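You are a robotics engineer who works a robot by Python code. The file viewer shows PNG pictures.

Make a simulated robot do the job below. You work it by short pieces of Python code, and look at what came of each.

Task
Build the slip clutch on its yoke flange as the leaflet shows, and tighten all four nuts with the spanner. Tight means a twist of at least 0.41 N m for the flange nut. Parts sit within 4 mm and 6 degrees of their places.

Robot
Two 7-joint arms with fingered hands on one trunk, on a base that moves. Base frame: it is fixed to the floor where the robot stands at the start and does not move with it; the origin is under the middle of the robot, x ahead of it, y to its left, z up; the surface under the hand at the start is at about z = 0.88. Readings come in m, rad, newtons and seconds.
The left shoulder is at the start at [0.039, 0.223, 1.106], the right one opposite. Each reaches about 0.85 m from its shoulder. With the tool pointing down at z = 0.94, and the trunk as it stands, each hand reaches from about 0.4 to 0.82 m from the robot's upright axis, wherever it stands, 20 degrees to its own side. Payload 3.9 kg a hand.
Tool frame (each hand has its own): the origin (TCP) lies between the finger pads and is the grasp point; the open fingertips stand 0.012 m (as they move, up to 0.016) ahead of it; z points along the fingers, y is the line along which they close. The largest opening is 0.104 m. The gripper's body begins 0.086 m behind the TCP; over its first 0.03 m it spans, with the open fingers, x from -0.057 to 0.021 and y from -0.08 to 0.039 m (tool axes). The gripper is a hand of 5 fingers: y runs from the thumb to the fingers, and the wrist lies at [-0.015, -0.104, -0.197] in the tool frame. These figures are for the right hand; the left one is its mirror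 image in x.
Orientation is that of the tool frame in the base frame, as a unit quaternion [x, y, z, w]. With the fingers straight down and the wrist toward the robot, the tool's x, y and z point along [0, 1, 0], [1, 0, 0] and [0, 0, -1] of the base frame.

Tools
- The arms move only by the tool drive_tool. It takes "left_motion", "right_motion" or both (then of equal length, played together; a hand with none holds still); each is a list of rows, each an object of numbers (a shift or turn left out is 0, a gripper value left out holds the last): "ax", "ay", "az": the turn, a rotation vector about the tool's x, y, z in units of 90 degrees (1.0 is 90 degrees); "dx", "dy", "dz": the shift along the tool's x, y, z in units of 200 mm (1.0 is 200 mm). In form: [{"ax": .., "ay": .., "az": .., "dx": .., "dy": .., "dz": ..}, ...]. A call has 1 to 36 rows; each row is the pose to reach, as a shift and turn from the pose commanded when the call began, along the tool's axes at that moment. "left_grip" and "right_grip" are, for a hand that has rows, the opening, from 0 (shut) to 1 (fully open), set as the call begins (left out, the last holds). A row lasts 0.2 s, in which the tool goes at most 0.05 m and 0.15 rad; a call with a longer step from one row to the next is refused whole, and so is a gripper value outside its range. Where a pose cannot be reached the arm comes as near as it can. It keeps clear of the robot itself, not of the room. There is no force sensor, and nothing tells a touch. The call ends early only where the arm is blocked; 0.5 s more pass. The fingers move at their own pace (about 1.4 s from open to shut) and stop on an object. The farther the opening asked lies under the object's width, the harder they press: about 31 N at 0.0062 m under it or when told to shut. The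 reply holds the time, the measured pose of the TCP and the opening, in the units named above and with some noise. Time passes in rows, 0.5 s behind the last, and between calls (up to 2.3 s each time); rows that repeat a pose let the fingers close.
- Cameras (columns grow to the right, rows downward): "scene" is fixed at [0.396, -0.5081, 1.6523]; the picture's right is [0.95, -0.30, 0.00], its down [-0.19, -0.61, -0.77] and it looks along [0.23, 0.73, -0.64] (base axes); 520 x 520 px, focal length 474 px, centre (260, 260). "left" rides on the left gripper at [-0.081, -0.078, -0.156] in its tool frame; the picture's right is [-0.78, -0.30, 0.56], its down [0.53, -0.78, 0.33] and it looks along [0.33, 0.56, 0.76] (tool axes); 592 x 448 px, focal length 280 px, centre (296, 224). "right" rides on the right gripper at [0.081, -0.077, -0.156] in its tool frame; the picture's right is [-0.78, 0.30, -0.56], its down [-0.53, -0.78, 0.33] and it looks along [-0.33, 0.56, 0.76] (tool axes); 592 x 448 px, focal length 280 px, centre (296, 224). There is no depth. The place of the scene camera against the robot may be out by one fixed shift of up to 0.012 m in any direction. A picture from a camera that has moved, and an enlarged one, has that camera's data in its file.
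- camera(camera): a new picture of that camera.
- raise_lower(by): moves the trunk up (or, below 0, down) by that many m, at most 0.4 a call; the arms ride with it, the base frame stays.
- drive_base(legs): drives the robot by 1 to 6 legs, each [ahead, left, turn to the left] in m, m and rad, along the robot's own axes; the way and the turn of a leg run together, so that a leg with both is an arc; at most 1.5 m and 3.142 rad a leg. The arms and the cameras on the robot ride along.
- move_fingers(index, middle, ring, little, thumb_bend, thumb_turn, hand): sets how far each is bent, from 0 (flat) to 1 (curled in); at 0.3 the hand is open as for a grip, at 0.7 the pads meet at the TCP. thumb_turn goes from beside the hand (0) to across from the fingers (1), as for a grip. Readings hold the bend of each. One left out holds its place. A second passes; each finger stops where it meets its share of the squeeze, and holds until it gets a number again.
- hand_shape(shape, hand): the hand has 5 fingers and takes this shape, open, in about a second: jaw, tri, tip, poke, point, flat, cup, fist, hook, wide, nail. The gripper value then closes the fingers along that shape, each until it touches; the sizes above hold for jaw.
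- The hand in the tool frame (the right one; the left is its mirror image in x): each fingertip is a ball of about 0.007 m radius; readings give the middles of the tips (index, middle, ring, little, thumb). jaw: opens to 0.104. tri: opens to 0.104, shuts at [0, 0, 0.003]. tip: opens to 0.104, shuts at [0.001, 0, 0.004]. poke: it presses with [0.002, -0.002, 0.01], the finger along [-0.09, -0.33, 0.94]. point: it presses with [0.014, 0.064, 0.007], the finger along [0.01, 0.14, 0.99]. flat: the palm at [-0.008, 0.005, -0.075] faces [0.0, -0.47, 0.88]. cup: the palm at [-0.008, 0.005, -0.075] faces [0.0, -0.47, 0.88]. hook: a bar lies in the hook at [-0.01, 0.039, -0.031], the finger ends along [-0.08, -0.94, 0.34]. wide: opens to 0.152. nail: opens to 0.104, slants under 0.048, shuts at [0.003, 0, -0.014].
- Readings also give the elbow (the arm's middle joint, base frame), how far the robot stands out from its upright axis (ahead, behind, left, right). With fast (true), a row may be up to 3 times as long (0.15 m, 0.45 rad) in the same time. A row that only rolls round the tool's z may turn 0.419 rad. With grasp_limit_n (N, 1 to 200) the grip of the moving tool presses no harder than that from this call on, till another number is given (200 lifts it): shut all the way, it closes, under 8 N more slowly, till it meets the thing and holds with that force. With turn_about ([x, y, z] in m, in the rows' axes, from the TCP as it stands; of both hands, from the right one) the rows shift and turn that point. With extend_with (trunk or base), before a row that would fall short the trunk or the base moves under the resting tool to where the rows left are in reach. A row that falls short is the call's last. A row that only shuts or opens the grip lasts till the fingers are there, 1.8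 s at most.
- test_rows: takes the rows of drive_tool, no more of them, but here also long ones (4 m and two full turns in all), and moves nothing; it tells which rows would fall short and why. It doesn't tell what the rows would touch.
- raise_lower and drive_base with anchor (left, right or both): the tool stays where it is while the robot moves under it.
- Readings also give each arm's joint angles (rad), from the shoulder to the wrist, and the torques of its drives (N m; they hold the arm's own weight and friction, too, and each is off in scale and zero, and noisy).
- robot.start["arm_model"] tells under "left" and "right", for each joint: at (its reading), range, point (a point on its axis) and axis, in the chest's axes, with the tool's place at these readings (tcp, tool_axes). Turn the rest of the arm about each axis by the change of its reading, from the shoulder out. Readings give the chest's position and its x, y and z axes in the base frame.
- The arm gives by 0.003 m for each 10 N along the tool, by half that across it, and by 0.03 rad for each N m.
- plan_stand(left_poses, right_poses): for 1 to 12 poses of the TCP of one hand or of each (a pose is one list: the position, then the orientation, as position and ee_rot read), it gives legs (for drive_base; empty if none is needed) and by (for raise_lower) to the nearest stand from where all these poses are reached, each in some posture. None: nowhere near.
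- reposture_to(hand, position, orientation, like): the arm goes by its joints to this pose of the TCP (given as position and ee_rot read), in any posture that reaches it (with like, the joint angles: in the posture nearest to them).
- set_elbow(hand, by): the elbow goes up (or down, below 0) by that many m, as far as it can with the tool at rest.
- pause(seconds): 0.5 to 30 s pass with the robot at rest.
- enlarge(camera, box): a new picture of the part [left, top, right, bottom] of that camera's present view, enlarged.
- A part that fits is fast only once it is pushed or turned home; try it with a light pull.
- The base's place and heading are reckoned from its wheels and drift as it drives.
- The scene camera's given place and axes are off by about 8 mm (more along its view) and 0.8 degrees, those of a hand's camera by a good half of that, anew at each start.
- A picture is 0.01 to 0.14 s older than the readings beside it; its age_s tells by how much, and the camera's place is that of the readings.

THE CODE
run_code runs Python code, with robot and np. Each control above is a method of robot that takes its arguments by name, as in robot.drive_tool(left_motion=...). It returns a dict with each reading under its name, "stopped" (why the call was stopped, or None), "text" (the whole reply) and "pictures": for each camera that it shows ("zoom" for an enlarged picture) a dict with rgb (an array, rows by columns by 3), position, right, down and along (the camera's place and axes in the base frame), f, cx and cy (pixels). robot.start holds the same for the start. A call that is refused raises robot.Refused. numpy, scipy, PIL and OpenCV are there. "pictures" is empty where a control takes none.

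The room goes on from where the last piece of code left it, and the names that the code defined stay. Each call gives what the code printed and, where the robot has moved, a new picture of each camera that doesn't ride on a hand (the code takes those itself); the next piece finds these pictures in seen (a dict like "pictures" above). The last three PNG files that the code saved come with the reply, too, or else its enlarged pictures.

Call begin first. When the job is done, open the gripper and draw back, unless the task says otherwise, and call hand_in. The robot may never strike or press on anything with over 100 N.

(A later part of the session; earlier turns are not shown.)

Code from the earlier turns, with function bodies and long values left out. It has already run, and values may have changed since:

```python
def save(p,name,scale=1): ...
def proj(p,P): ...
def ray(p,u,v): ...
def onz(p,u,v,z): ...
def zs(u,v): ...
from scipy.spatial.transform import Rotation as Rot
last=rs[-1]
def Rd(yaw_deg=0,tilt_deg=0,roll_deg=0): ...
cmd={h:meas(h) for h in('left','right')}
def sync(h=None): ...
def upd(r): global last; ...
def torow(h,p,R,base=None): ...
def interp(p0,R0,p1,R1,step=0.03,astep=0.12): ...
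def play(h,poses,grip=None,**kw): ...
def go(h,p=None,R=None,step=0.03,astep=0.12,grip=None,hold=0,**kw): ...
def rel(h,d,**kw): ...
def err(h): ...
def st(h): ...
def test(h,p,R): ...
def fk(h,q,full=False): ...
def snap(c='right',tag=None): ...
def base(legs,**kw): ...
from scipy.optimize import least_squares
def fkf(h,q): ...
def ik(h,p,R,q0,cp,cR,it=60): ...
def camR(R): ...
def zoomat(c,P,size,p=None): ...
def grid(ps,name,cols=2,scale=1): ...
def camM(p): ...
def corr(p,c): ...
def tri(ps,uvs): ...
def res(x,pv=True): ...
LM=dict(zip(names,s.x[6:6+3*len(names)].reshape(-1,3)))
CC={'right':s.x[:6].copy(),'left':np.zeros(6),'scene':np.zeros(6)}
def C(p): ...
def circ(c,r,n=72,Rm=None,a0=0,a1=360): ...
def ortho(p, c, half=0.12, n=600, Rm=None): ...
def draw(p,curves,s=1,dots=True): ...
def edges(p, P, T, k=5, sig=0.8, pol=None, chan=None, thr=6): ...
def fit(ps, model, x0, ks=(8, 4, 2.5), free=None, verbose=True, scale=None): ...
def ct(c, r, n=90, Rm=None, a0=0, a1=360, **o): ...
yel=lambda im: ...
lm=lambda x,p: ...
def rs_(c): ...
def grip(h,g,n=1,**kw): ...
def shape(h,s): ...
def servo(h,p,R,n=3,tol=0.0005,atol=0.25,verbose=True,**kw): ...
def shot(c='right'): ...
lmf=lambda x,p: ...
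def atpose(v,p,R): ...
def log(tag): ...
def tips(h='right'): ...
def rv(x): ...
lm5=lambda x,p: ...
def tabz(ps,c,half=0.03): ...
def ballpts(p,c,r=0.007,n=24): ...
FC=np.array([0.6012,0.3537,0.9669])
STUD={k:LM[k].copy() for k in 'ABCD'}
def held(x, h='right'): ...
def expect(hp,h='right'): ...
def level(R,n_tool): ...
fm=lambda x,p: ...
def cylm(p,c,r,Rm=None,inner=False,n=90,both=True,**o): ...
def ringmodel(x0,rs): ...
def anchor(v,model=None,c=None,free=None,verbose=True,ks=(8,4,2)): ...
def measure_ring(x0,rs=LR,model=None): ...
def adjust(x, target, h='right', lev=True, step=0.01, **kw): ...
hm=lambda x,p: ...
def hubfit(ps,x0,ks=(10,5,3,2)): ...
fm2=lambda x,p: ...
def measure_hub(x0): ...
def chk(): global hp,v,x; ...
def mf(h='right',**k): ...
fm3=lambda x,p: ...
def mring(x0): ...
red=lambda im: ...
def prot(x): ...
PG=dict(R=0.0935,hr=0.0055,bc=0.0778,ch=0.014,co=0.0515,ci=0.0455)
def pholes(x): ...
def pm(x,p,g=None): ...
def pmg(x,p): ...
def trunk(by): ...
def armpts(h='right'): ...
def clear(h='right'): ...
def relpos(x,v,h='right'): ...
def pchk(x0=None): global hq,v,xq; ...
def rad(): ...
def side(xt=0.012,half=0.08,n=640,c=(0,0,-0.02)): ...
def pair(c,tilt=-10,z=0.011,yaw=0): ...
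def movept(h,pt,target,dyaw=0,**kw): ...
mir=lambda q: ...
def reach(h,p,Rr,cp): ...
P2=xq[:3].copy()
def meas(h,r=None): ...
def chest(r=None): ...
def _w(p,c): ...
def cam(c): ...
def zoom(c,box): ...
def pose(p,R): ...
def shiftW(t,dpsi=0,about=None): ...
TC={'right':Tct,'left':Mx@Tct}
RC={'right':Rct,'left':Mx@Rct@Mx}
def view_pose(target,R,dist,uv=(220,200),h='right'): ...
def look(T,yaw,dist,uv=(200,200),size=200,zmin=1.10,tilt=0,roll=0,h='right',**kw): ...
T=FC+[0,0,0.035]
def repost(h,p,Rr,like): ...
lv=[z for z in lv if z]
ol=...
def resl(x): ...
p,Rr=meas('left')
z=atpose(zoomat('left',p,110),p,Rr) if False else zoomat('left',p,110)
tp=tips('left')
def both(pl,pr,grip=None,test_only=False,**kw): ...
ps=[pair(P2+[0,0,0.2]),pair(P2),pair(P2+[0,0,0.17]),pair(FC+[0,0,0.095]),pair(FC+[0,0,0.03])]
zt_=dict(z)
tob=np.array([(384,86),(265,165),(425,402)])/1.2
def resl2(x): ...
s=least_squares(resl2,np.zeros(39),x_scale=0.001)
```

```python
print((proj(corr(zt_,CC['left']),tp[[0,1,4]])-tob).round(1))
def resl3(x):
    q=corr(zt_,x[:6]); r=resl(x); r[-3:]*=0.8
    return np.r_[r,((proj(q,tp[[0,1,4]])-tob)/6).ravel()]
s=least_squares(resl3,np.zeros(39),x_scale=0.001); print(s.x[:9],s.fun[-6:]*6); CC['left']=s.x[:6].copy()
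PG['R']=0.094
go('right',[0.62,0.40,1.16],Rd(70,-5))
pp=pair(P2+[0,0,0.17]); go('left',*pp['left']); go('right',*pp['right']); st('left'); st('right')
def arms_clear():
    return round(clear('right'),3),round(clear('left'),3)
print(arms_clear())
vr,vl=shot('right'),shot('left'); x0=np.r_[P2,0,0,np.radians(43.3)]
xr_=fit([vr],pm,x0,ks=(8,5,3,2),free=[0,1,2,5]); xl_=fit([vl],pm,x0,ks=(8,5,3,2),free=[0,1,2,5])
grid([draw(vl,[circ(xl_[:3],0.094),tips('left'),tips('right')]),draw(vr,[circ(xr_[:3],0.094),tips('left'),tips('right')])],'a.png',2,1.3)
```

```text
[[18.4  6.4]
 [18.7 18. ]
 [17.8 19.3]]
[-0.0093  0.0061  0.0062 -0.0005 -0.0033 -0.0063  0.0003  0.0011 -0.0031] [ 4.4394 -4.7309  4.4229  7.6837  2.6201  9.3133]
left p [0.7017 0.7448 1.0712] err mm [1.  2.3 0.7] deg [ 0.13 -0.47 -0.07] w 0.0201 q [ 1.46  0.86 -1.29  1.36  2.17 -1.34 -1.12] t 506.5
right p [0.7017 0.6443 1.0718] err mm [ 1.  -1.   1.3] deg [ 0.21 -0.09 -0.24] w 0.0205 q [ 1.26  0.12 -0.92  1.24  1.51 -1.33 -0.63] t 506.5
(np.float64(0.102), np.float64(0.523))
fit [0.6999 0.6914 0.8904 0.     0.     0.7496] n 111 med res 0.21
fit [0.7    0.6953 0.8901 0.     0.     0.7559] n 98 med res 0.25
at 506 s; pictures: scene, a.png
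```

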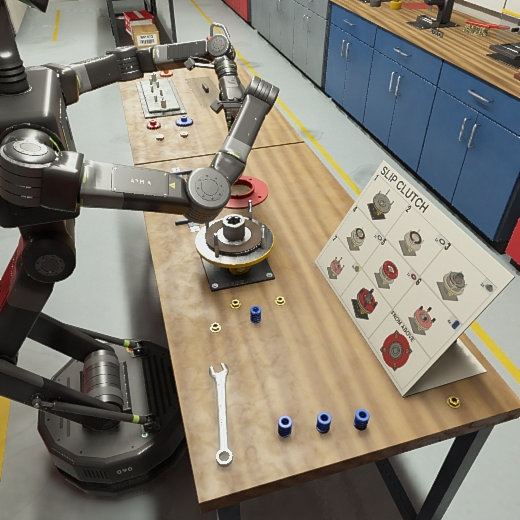

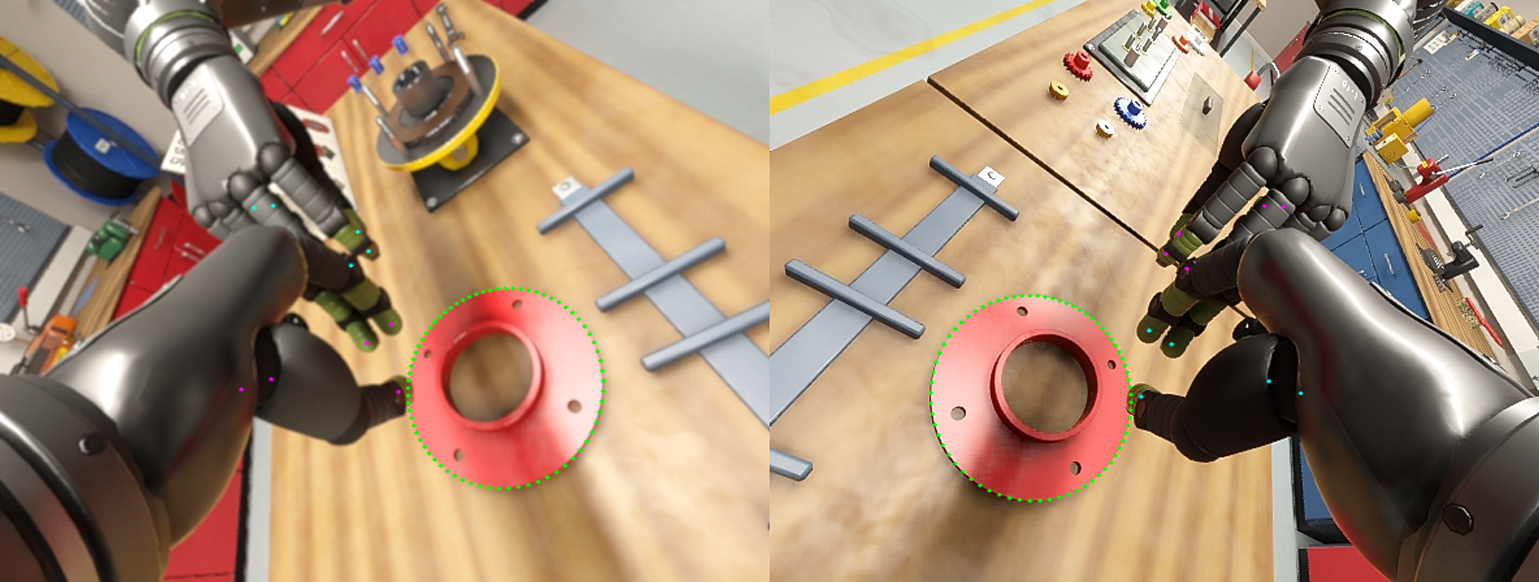

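```python
r=upd(robot.set_elbow(hand='right',by=0.15)); print(last['right_elbow'],arms_clear())
def brel(d,step=0.02,dl=(0,0,0),dr=(0,0,0),hold=0,**kw):
    L,Rt=cmd['left'],cmd['right']; n=max(1,int(np.ceil(max(np.linalg.norm(np.array(d)+dl),np.linalg.norm(np.array(d)+dr))/step)))
    pl=[(L[0]+(np.array(d)+dl)*i/n,L[1]) for i in range(1,n+1)]; pr=[(Rt[0]+(np.array(d)+dr)*i/n,Rt[1]) for i in range(1,n+1)]
    return both(pl+pl[-1:]*hold,pr+pr[-1:]*hold,**kw)
for dz in (0.05,0.04,0.03,0.02):
    brel([0,0,-dz]); print(cmd['right'][0],last['right_elbow'],arms_clear())
    if min(arms_clear())<0.085: break
def pview(x0,free=(0,1,2,5)):
    out={}
    for h in('left','right'):
        v=shot(h); x=fit([v],pm,x0,ks=(8,5,3,2),free=free,verbose=False); out[h]=(x,v)
        d=(2*x[:3]-meas(h)[0]-(v['position']-cmd[h][1]@TC[h]))/2; out[h+'_d']=d
        print(h,'plate',x[:3],np.degrees(x[3:]).round(2),'plate-tcp',(d*1000).round(1),'w',last[h+'_width'],'err',err(h)[0].round(1))
    grid([draw(out[h][1],[circ(out[h][0][:3],0.094,Rm=prot(out[h][0])),tips(h)]) for h in('left','right')],'a.png',2,1.3)
    return out
o=pview(xr_)
```

```text
[0.5276, 0.2668, 1.2812] (np.float64(0.231), np.float64(0.524))
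[0.7007 0.6453 1.0205] [0.5341, 0.2673, 1.2564] (np.float64(0.186), np.float64(0.503))
[0.7007 0.6453 0.9805] [0.5331, 0.2701, 1.2238] (np.float64(0.15), np.float64(0.49))
[0.7007 0.6453 0.9505] [0.5334, 0.2739, 1.2045] (np.float64(0.126), np.float64(0.483))
[0.7007 0.6453 0.9305] [0.5334, 0.274, 1.1949] (np.float64(0.108), np.float64(0.481))
left plate [0.6993 0.6963 0.8883] [ 0.    0.   43.48] plate-tcp [ -1.3 -45.7 -40.3] w 0.0201 err [-0.4 -0.2 -1. ]
right plate [0.6999 0.6919 0.8908] [ 0.    0.   43.41] plate-tcp [  0.5  47.1 -42.9] w 0.0205 err [-1.1 -0.3  3.2]
at 513 s; pictures: scene, a.png
```

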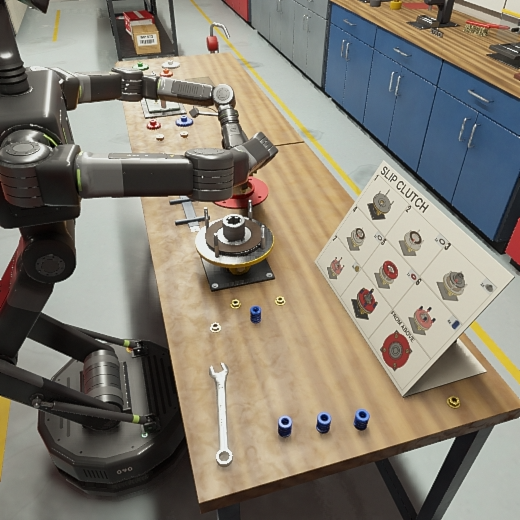

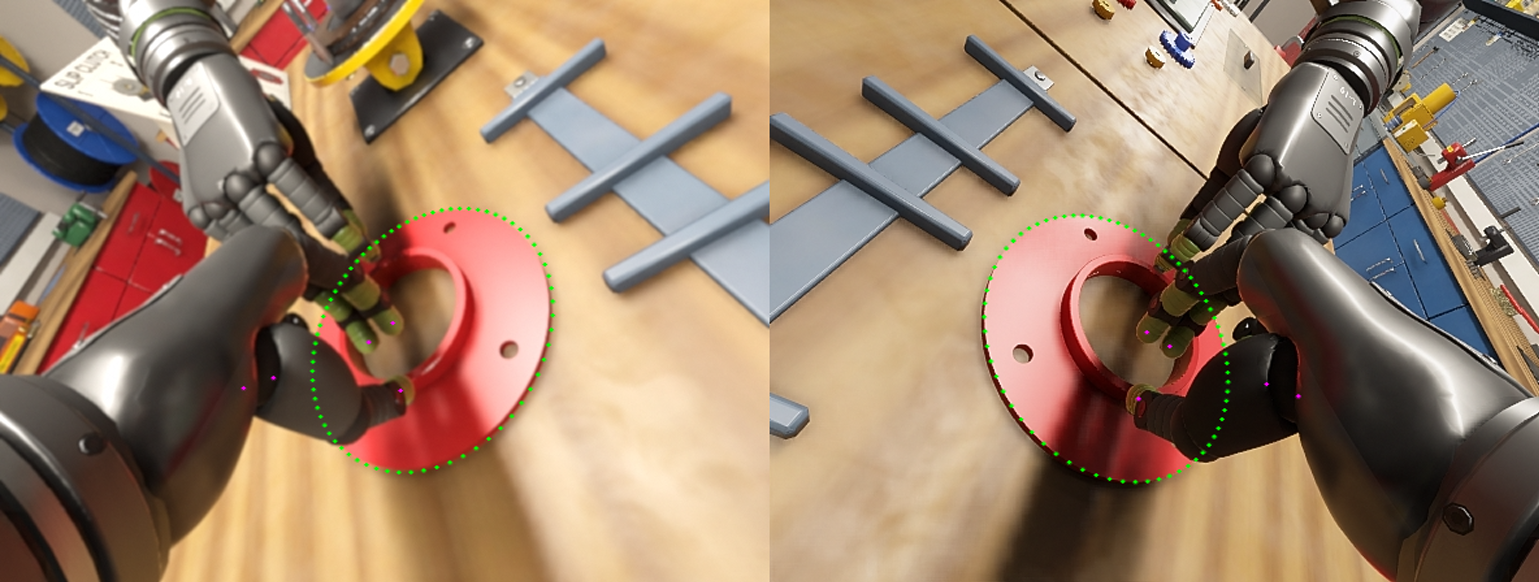

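```python
wl=np.array([0,-0.0487,-0.011]); wr=np.array([0,0.0487,-0.011])
brel([0,0,0],dl=o['left_d']-wl+[0,0,0.006],dr=o['right_d']-wr+[0,0,0.006],step=0.008); print(arms_clear())
o=pview(o['right'][0])
k=np.array([0.6,0.6,1])
brel([0,0,0],dl=(o['left_d']-wl)*k,dr=(o['right_d']-wr)*k,step=0.004); print(arms_clear())
o=pview(o['right'][0])
brel([0,0,0],grip=0,grasp_limit_n=200); brel([0,0,0],hold=4)
o=pview(o['right'][0])
for h in('left','right'): print(h,(tips(h)-o[h][0][:3])[[0,1,4]]*1000)
grid([zoomat('left',meas('left')[0],140),zoomat('right',meas('right')[0],140)],'b.png',2,1.2)
```

```text
(np.float64(0.085), np.float64(0.481))
left plate [0.6988 0.6973 0.8885] [ 0.    0.   42.52] plate-tcp [ -1.1 -48.9 -17.5] w 0.0201 err [ 0.5  0.9 -0.2]
right plate [0.6997 0.6911 0.8901] [ 0.    0.   45.59] plate-tcp [ -0.8  46.5 -16.3] w 0.0205 err [-0.6  1.7  0.8]
(np.float64(0.081), np.float64(0.48))
left plate [0.6995 0.6978 0.8914] [ 0.   0.  48.7] plate-tcp [  1.1 -47.1 -11.5] w 0.0202 err [-0.1 -0.2  3.1]
right plate [0.7002 0.6912 0.8902] [ 0.    0.   45.71] plate-tcp [  1.1  48.  -12.6] w 0.0205 err [-1.3  1.2  2.6]
left plate [0.7001 0.695  0.8874] [ 0.   0.  41.3] plate-tcp [  0.9 -50.6 -12.2] w 0.0031 err [0.3 0.8 0. ]
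right plate [0.6998 0.6922 0.8911] [ 0.    0.   46.03] plate-tcp [ -0.5  48.8 -12.1] w 0.0001 err [0.1 0.6 3.4]
left [[-10.8911  40.3574  10.9049]
 [  7.9074  40.1198  11.3269]
 [ -1.8947  54.7103  10.5757]]
right [[ -7.9147 -39.6356   8.848 ]
 [  9.9795 -40.6783   8.0185]
 [  0.9248 -55.5186   8.7854]]
at 518 s; pictures: scene, a.png, b.png
```

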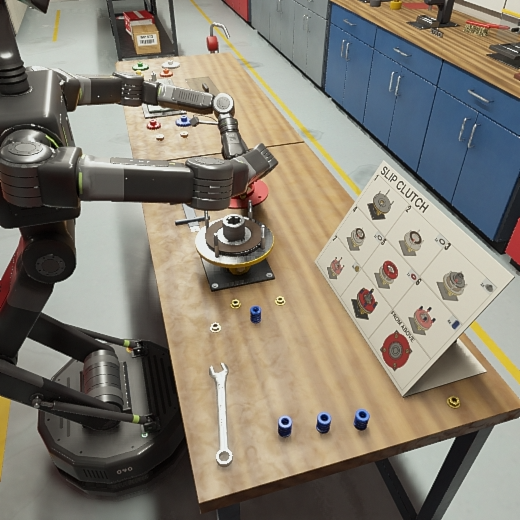

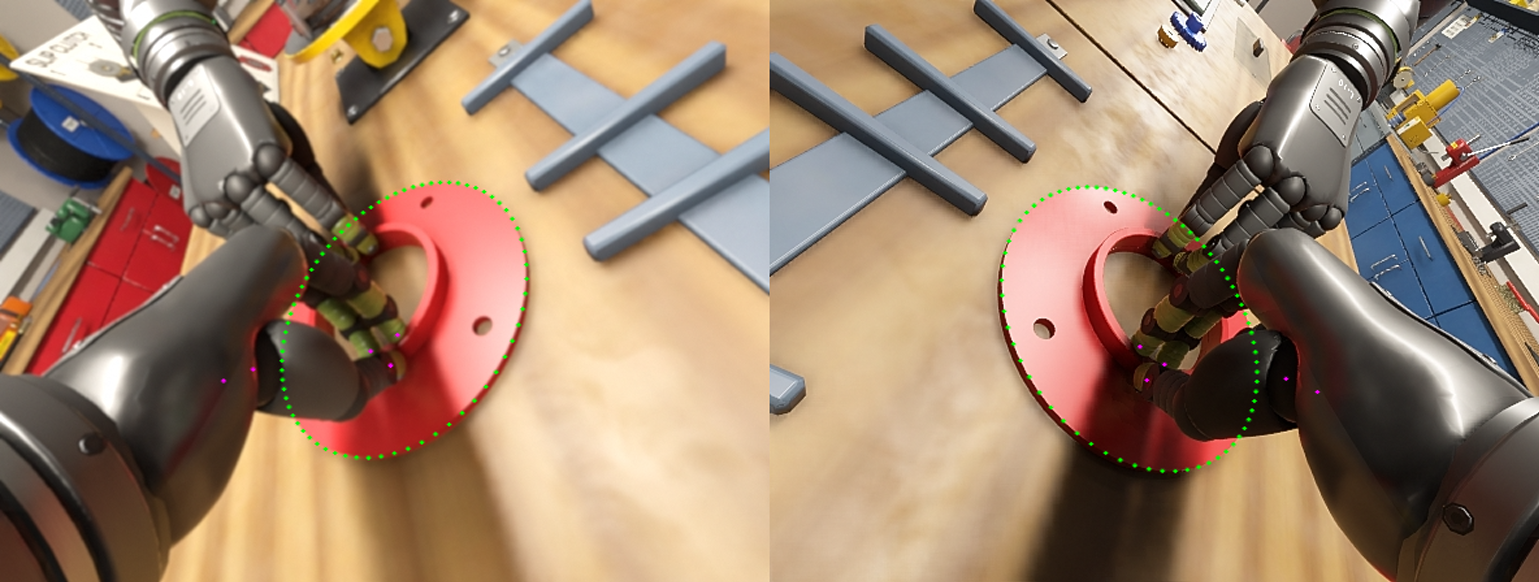

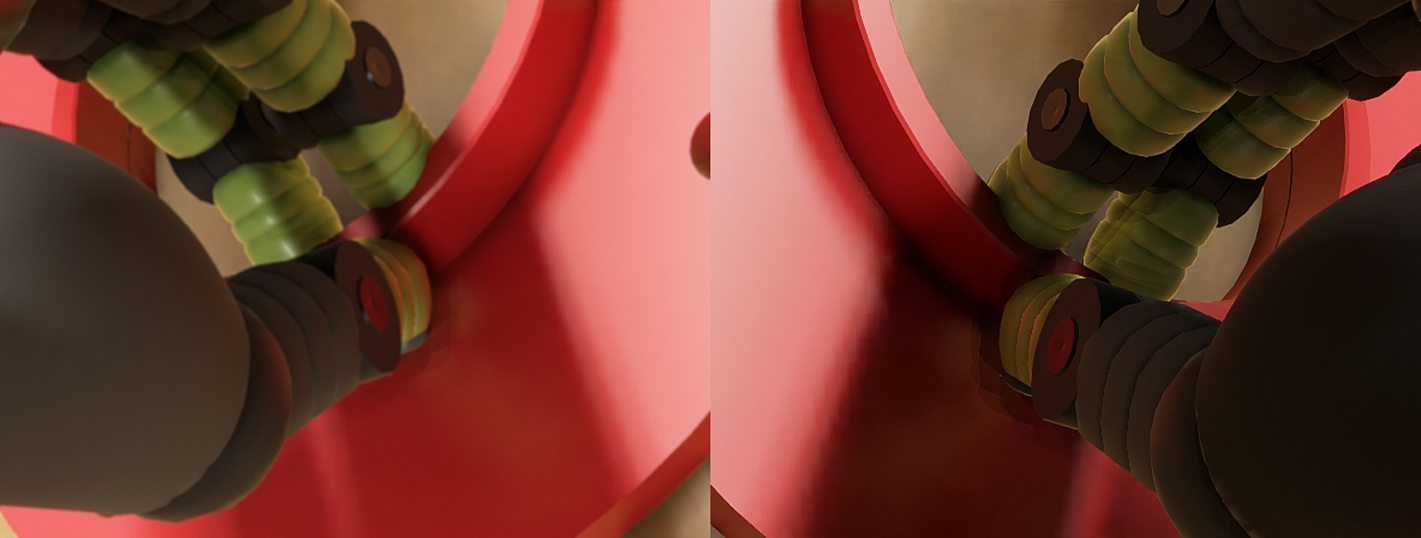

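```python
xq=np.r_[0.70,0.693,0.89,0,0,np.radians(43.3)]
def pv2(x0,tag=''):
    o=pview(x0,free=(0,1,2,3,4)); return o
brel([0,0,0.008],step=0.002); o=pv2(xq+[0,0,0.004,0,0,0])
brel([0,0,0.010],step=0.003); o=pv2(xq+[0,0,0.014,0,0,0])
upd(robot.pause(seconds=6)); o=pv2(xq+[0,0,0.014,0,0,0])
for h in('left','right'): print(h,(tips(h)-o[h][0][:3])[[0,1,4]]*1000)
grid([zoomat('left',meas('left')[0],140),zoomat('right',meas('right')[0],140)],'b.png',2,1.2)
```

```text
left plate [0.697 0.694 0.892] [-3.97 -0.87 43.3 ] plate-tcp [ -1.4 -49.5 -12.3] w 0.0017 err [ 0.5 -0.6 -3.4]
right plate [0.6983 0.6926 0.8936] [ 1.39  1.02 43.3 ] plate-tcp [ -2.1  47.5 -14.1] w 0.0001 err [-0.6  2.2 -0.6]
left plate [0.6982 0.6954 0.8993] [-2.72 -0.77 43.3 ] plate-tcp [  0.3 -49.7 -13.1] w 0.0035 err [-1.  -0.3 -5.5]
right plate [0.698  0.6907 0.902 ] [ 1.14  0.73 43.3 ] plate-tcp [ -1.4  46.9 -14.8] w 0.0001 err [-1.1  1.1 -1.2]
left plate [0.6987 0.6937 0.9004] [-3.14 -1.35 43.3 ] plate-tcp [  0.2 -50.1 -12.8] w 0.0022 err [-0.6 -0.5 -5.2]
right plate [0.6976 0.6909 0.9019] [ 0.8   0.18 43.3 ] plate-tcp [ -1.4  46.8 -15.1] w 0.0001 err [-1.5  1.3 -1. ]
left [[-10.8287  40.4628  11.1968]
 [  9.3759  41.6532  10.1163]
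 [ -0.6984  55.6617  10.0229]]
right [[ -7.2792 -37.6207  11.5781]
 [ 10.5183 -38.8525  11.4324]
 [  0.0909 -53.7274  11.2996]]
at 526 s; pictures: scene, a.png, b.png
```

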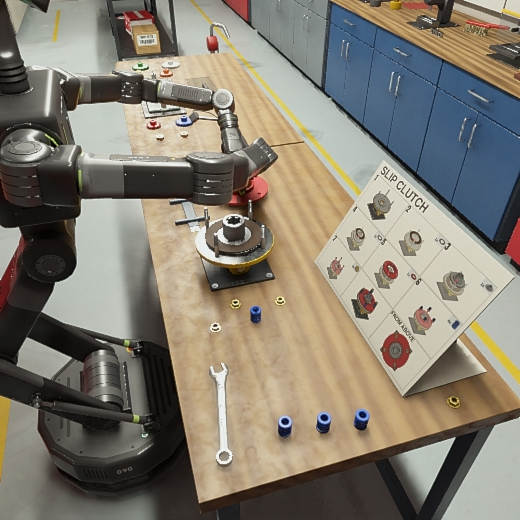

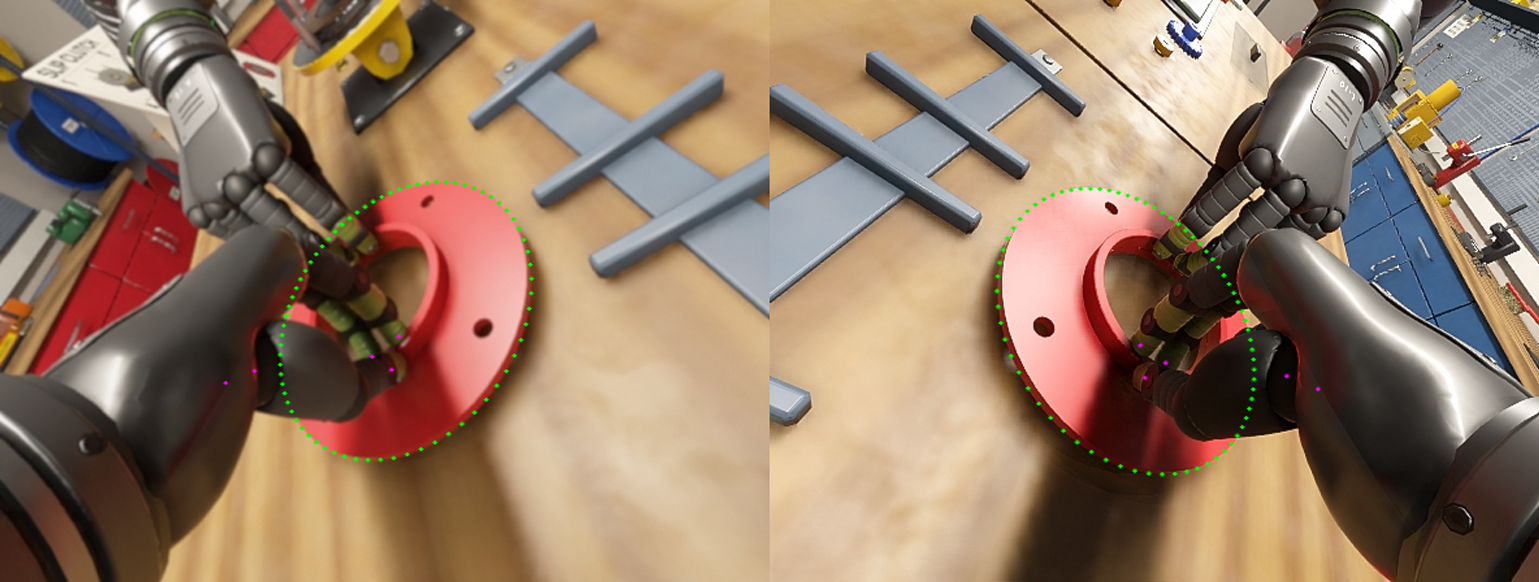

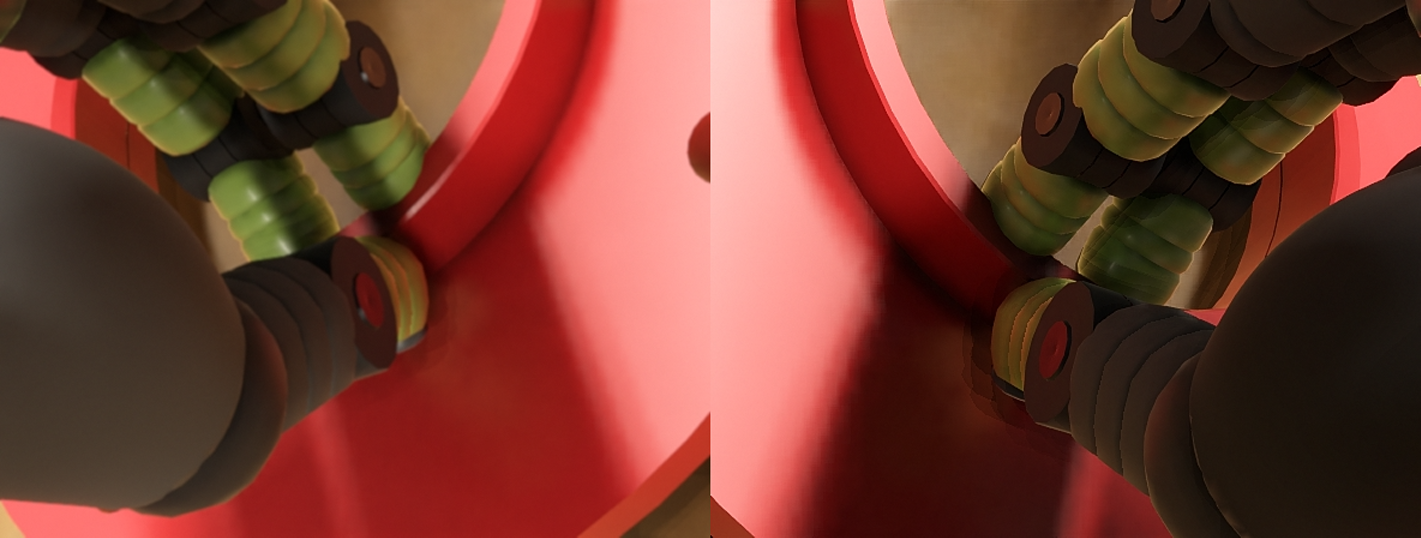

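```python
brel([0,0,-0.017],step=0.003); brel([0,0,0],grip=0.16); brel([0,0,0],hold=1)
brel([0,0,-0.001],dl=[0,0,-0.002],dr=[0,0,-0.003],step=0.002); o=pview(xq,free=(0,1,2))
brel([0,0,0],grip=0); brel([0,0,0],hold=4); o=pview(xq,free=(0,1,2))
brel([0,0,0.020],step=0.003); o=pview(xq+[0,0,0.013,0,0,0],free=(0,1,2))
upd(robot.pause(seconds=4)); o=pview(xq+[0,0,0.013,0,0,0],free=(0,1,2))
for h in('left','right'): print(h,(tips(h)-o[h][0][:3])[[0,1,4]]*1000)
grid([zoomat('left',meas('left')[0],140),zoomat('right',meas('right')[0],140)],'b.png',2,1.2)
```

```text
left plate [0.6988 0.6952 0.8873] [ 0.   0.  43.3] plate-tcp [ -0.3 -49.3 -14. ] w 0.0163 err [-0.5  0.8  3.8]
right plate [0.6996 0.6916 0.8889] [ 0.   0.  43.3] plate-tcp [  0.5  47.2 -12.8] w 0.0176 err [-1.9  2.3  5.6]
left plate [0.6984 0.6958 0.8877] [ 0.   0.  43.3] plate-tcp [  0.4 -48.7 -11.3] w 0.0041 err [-1.3 -0.4  1.6]
right plate [0.6988 0.6911 0.8903] [ 0.   0.  43.3] plate-tcp [ -0.7  47.7 -10.5] w 0.0019 err [-1.1  0.9  3.7]
left plate [0.6975 0.6955 0.9067] [ 0.   0.  43.3] plate-tcp [ -1.9 -48.4 -11.4] w 0.0034 err [ 1.  -0.7  0.7]
right plate [0.6994 0.6876 0.9092] [ 0.   0.  43.3] plate-tcp [ -1.2  45.2 -10.6] w 0.0025 err [-0.1  0.8  2.6]
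left plate [0.6984 0.6958 0.905 ] [ 0.   0.  43.3] plate-tcp [ -1.5 -48.4 -12.3] w 0.0033 err [ 1.3 -0.8  0. ]
right plate [0.6996 0.6877 0.9085] [ 0.   0.  43.3] plate-tcp [ -1.   44.8 -11.3] w 0.0025 err [-0.3  1.5  3.1]
left [[-6.1846 38.2201 12.0984]
 [ 8.6128 37.901  13.0294]
 [ 3.4873 52.2388 10.8899]]
right [[ -4.3203 -34.9517   9.7195]
 [  8.5758 -34.7654   8.784 ]
 [  1.8079 -49.7678   7.9993]]
at 540 s; pictures: scene, a.png, b.png
```

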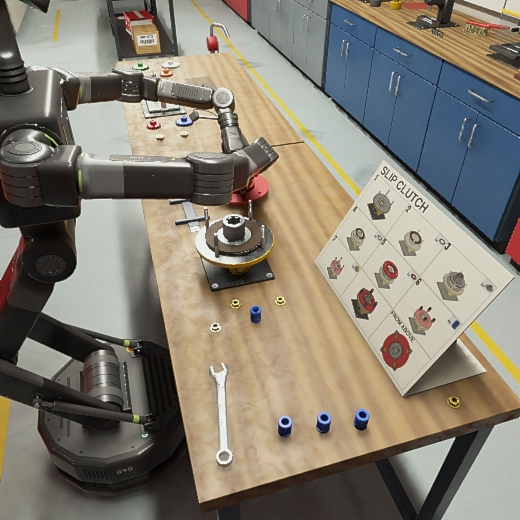

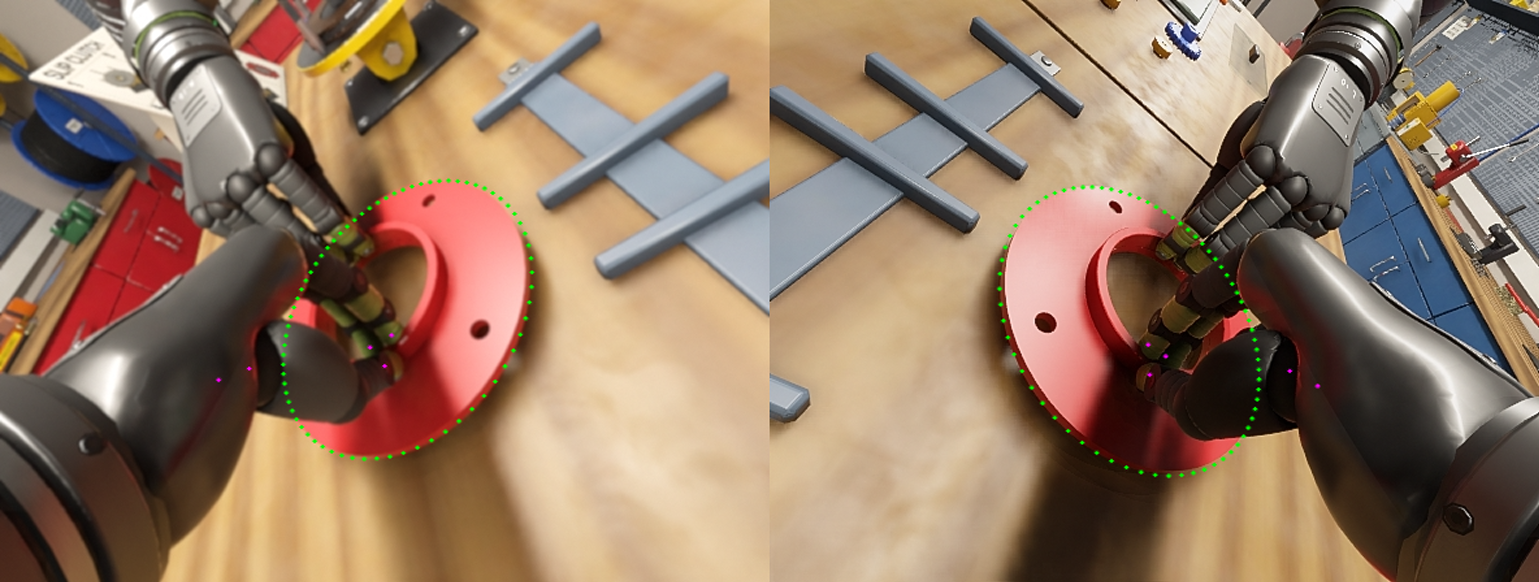

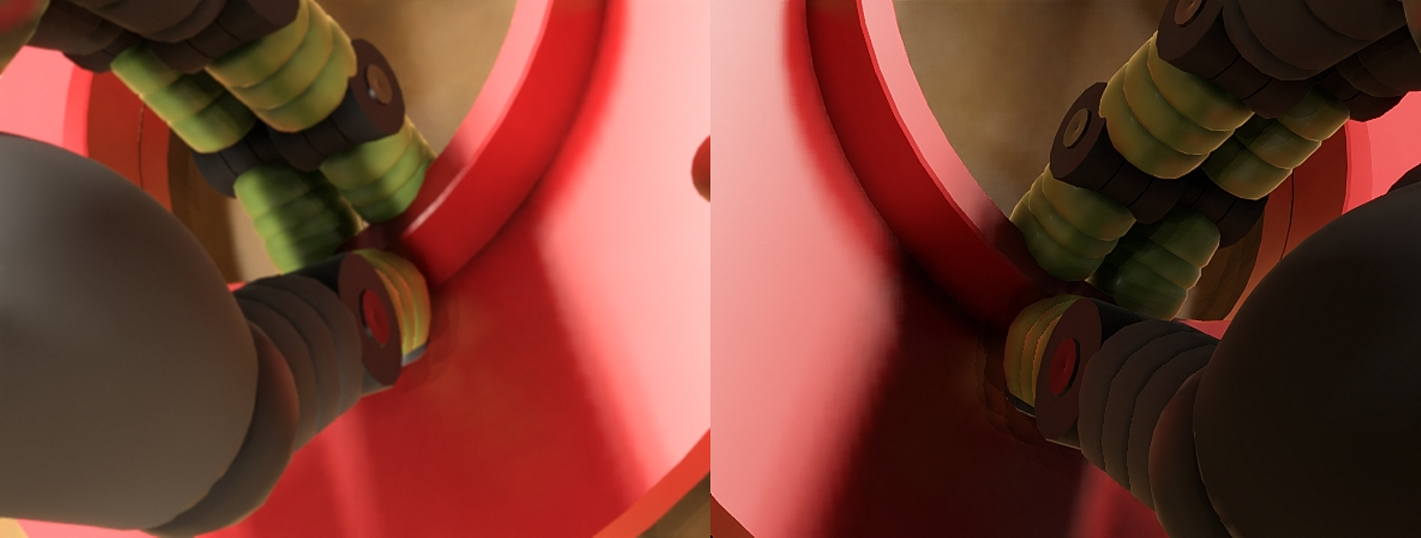

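```python
b0=[zoomat('left',meas('left')[0],140),zoomat('right',meas('right')[0],140)]
L,Rt=cmd['left'],cmd['right']; zs_=[0.02,0.0,0.02,0.0,0.02,0.0,0.0]
both([(L[0]+[0,0,z],L[1]) for z in zs_],[(Rt[0]+[0,0,z],Rt[1]) for z in zs_])
o=pview(xq+[0,0,0.017,0,0,0],free=(0,1,2))
for h in('left','right'): print(h,np.array(last[h+'_fingertips'])[[0,1,4]].ravel())
grid(b0+[zoomat('left',meas('left')[0],140),zoomat('right',meas('right')[0],140)],'a.png',2,1.1)
```

```text
left plate [0.6973 0.6973 0.9065] [ 0.   0.  43.3] plate-tcp [ -1.6 -48.1 -11.5] w 0.0027 err [0.2 0.4 0.6]
right plate [0.6985 0.6904 0.9053] [ 0.   0.  43.3] plate-tcp [ -1.2  46.5 -14.4] w 0.0025 err [-1.2  1.9  2.6]
left [-0.0099  0.0098  0.0043  0.0055  0.0097  0.0025 -0.0008 -0.005   0.0019]
right [ 0.0079  0.0086  0.0029 -0.0078  0.0085  0.0036 -0.0016 -0.0072  0.0018]
at 542 s; pictures: scene, a.png
```

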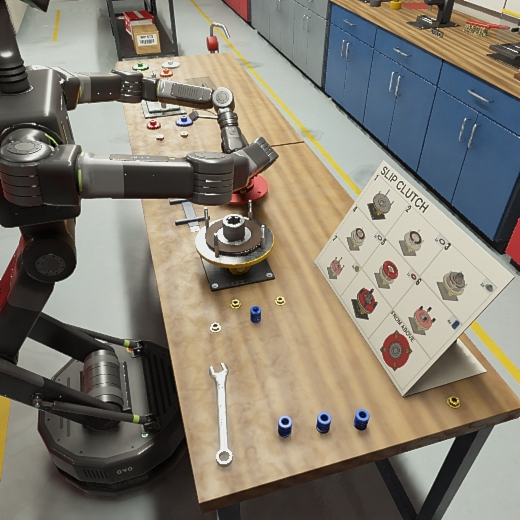

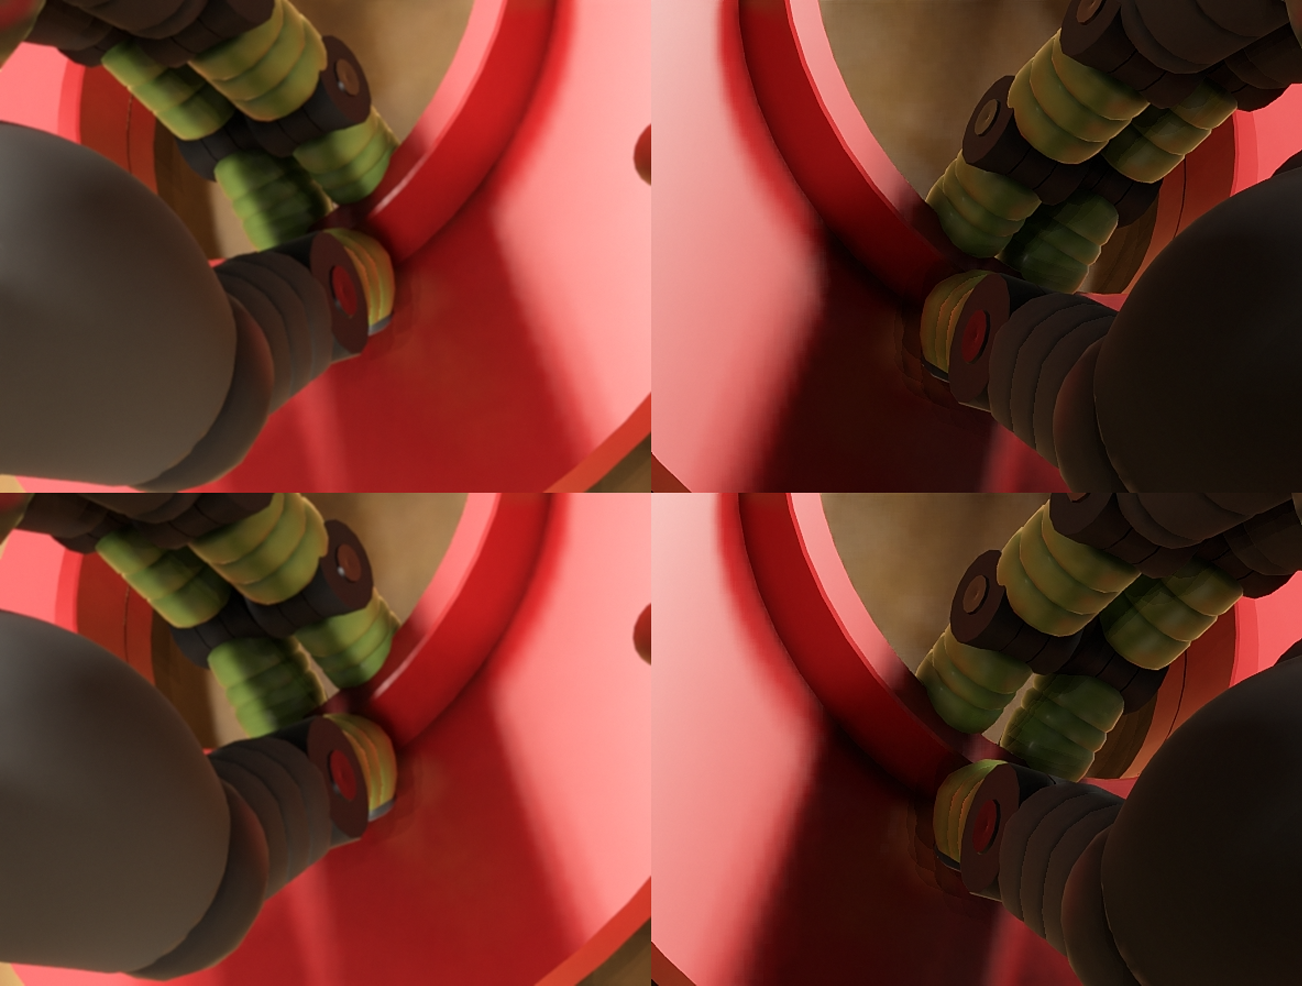

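```python
def ease(d,n):
    s=(1-np.cos(np.pi*np.arange(1,n+1)/n))/2; L,Rt=cmd['left'],cmd['right']
    return both([(L[0]+np.array(d)*k,L[1]) for k in s],[(Rt[0]+np.array(d)*k,Rt[1]) for k in s])
c0=np.array([0.6985,0.692,0.907])
c1=np.array([0.69,0.66,1.055]); ease(c1-c0,14); o=pview(np.r_[c1,0,0,xq[5]],free=(0,1,2))
if o['right_d'][2]>-0.0165 and o['left_d'][2]>-0.0155:
    c2=np.array([FC[0],FC[1],1.057]); ease(c2-c1,22); o=pview(np.r_[c2,0,0,xq[5]],free=(0,1,2))
grid([zoomat('left',meas('left')[0],140),zoomat('right',meas('right')[0],140),zoomat('scene',FC+[0,0,0.06],110)],'b.png',3,1)
```

```text
left plate [0.6875 0.663  1.0544] [ 0.   0.  43.3] plate-tcp [ -2.6 -49.7 -10.6] w 0.0038 err [-0.2 -0.2 -0.6]
right plate [0.6881 0.6588 1.0559] [ 0.   0.  43.3] plate-tcp [ -4.6  48.2 -12.5] w 0.0032 err [ 0.9 -0.3  3.7]
left plate [0.6025 0.351  1.056 ] [ 0.   0.  43.3] plate-tcp [  1.7 -54.4 -10.5] w 0.0 err [-1.  -0.8 -1.2]
right plate [0.6084 0.3678 1.0409] [ 0.   0.  43.3] plate-tcp [  6.2  62.8 -27.6] w 0.0 err [-0.7  1.   1.8]
at 551 s; pictures: scene, a.png, b.png
```

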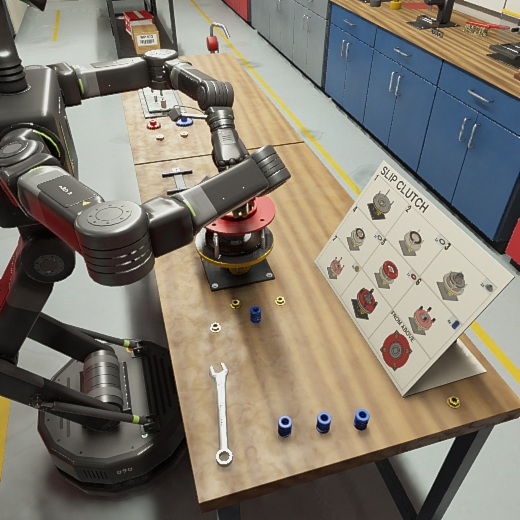

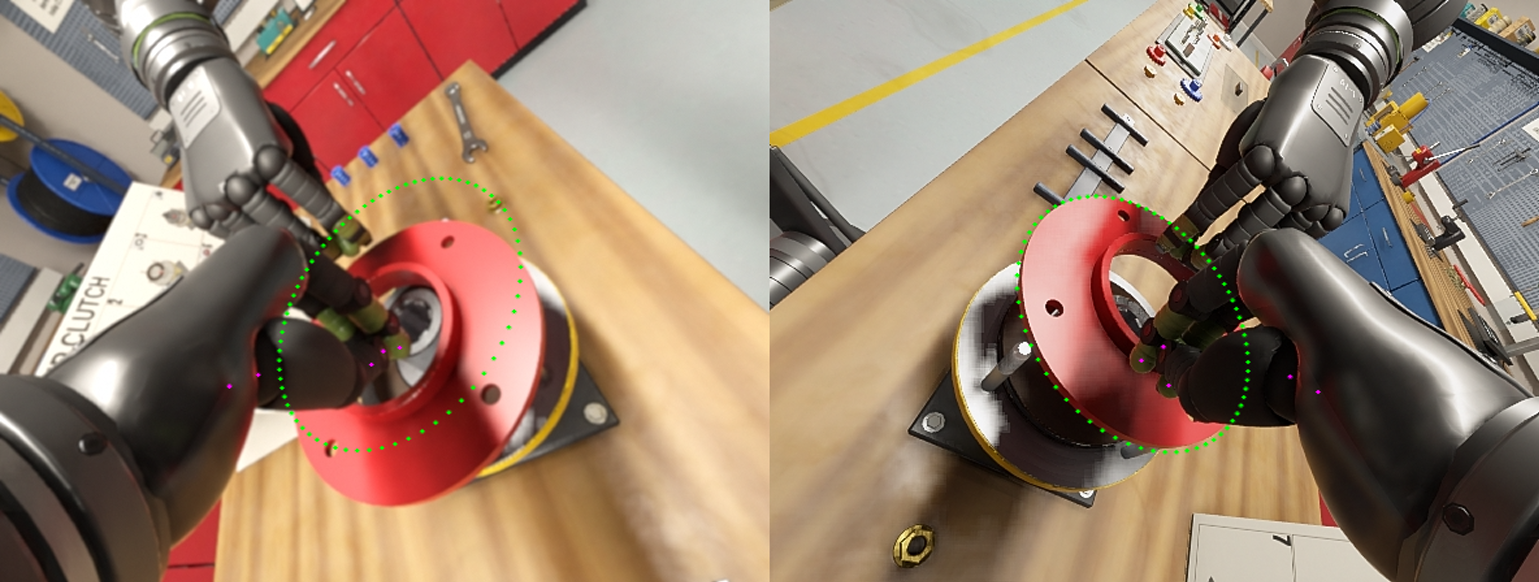

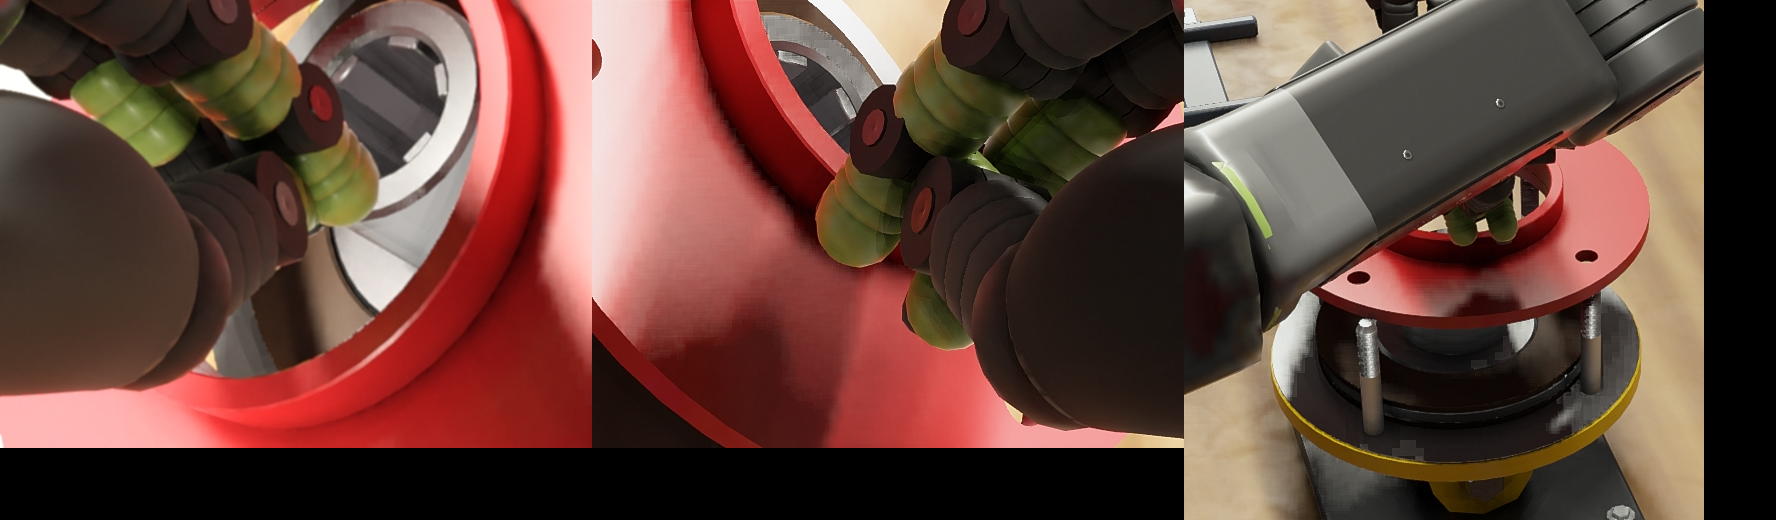

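```python
brel([0,0,0.02],step=0.01); brel([0,0,0],grip=0.22)
vs=[shot('left'),shot('right'),zoomat('scene',FC+[0,0,0.06],110)]
x0=np.r_[0.607,0.369,1.037,0,0,xq[5]]
for v in vs:
    x=fit([v],pm,x0,ks=(12,8,5,3,2),free=[0,1,5])
xq2=fit(vs,pm,x,ks=(8,5,3,2)); print((xq2[:3]-FC)*1000,np.degrees(xq2[3:]))
print([np.linalg.norm((STUD[k]-xq2[:3])[:2]).round(4) for k in 'ABCD'])
grid([draw(v,[circ(xq2[:3],0.094,Rm=prot(xq2)),np.array(pholes(xq2)),np.array(list(STUD.values()))]) for v in vs],'a.png',2,1.2)
```

```text
fit [0.6091 0.3764 1.037  0.     0.     0.6627] n 63 med res 0.43
fit [0.6078 0.3711 1.037  0.     0.     0.6948] n 45 med res 0.35
fit [0.608  0.3639 1.037  0.     0.     0.8922] n 34 med res 0.21
fit [ 0.6107  0.3705  1.0363  0.052  -0.0046  0.8176] n 93 med res 0.39
[ 9.5267 16.7821 69.437 ] [ 2.98   -0.2652 46.8453]
[np.float64(0.0745), np.float64(0.0595), np.float64(0.0854), np.float64(0.0966)]
at 557 s; pictures: scene, a.png
```

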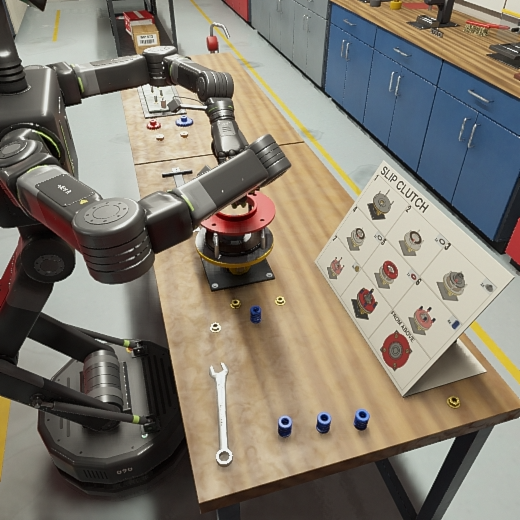

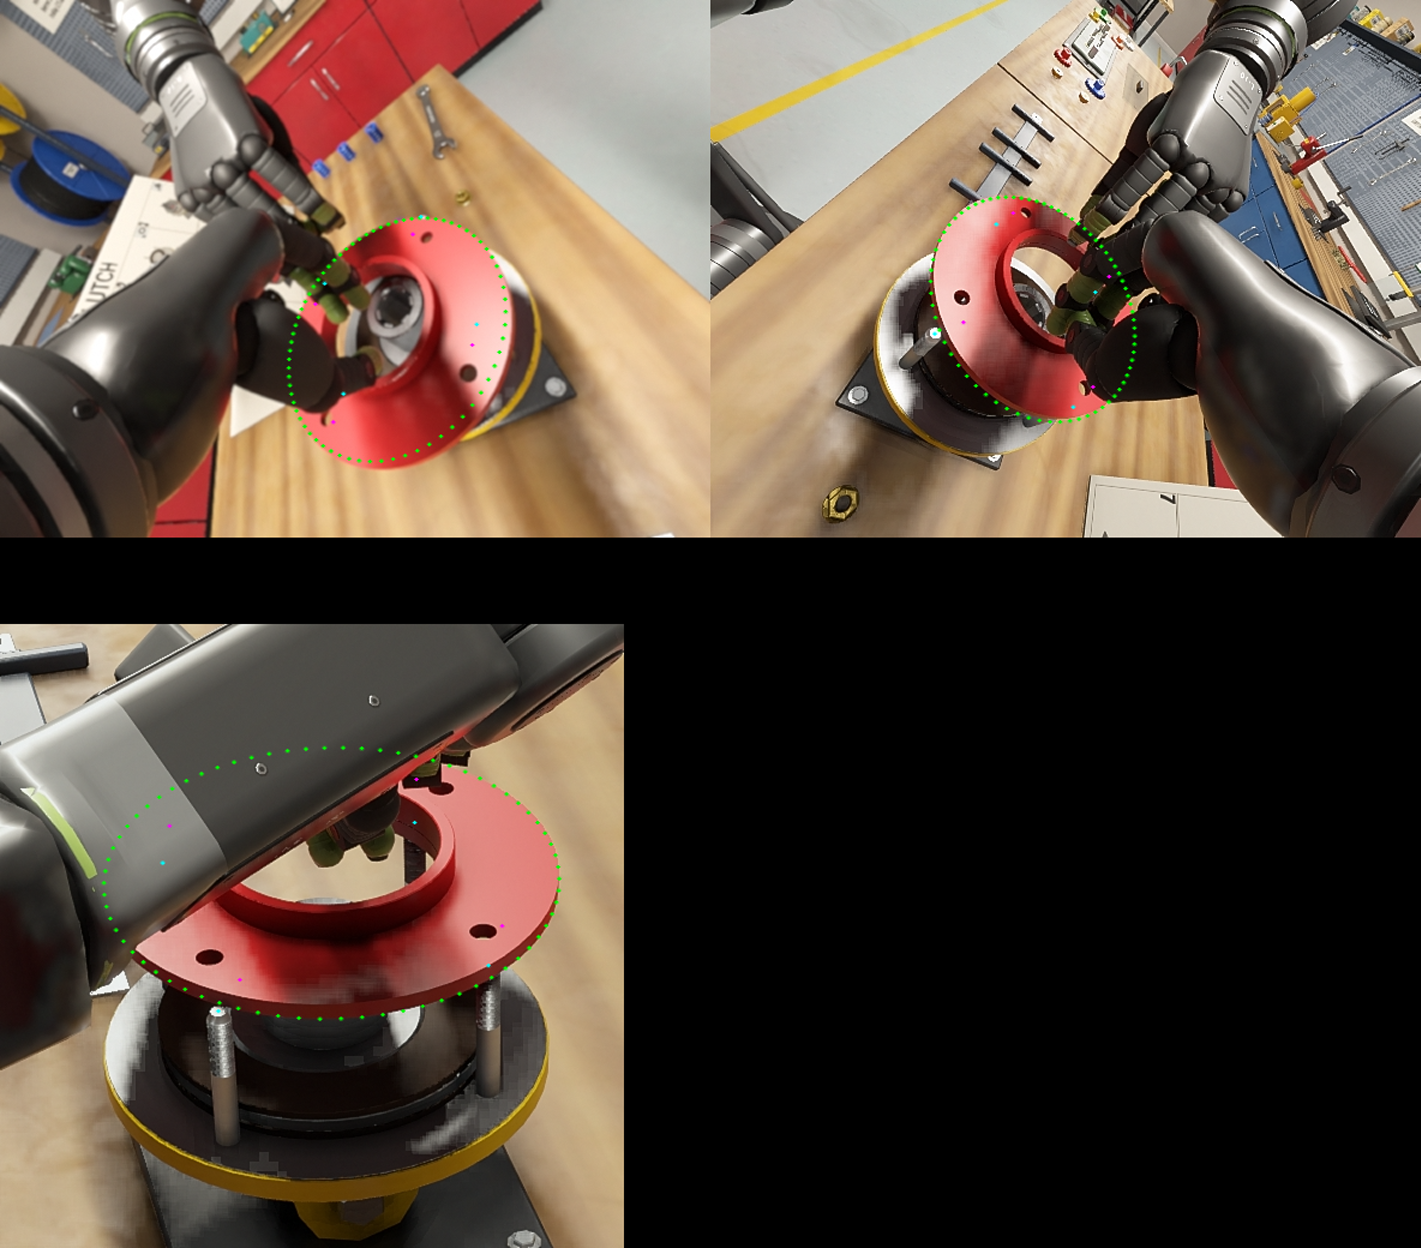

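```python
hs=np.array([onz(C(vs[2]),u/1.2,w/1.2,1.037) for u,w in [(209,333),(483,307),(441,164)]]); print(hs)
c=(hs[0]+hs[2])/2; a=np.arctan2(*(hs[2]-hs[0])[[1,0]]); print(c,np.degrees(a))
x0=np.r_[c,0,0,a]
for v in vs: x=fit([v],pm,x0,ks=(6,4,3,2),free=[0,1,5])
xq2=fit(vs[1:],pm,x0,ks=(6,4,3,2)); print((xq2[:3]-FC)*1000,np.degrees(xq2[3:]))
print([np.linalg.norm((STUD[k]-xq2[:3])[:2]).round(4) for k in 'ABCD'])
grid([draw(v,[circ(xq2[:3],0.094,Rm=prot(xq2)),np.array(pholes(xq2)),np.array(list(STUD.values()))]) for v in vs],'a.png',2,1.2)
```

```text
[[0.5484 0.3273 1.037 ]
 [0.6576 0.3119 1.037 ]
 [0.6732 0.4211 1.037 ]]
[0.6108 0.3742 1.037 ] 36.951691258348575
fit [0.6093 0.3761 1.037  0.     0.     0.6583] n 65 med res 0.39
fit [0.611  0.3737 1.037  0.     0.     0.6413] n 52 med res 0.24
fit [0.6116 0.3736 1.037  0.     0.     0.635 ] n 38 med res 0.44
fit [ 0.6107  0.3726  1.038   0.0057 -0.0019  0.6423] n 103 med res 0.27
[ 9.523  18.9031 71.0635] [ 0.3265 -0.111  36.7996]
[np.float64(0.0734), np.float64(0.0582), np.float64(0.0872), np.float64(0.0981)]
at 557 s; pictures: a.png
```

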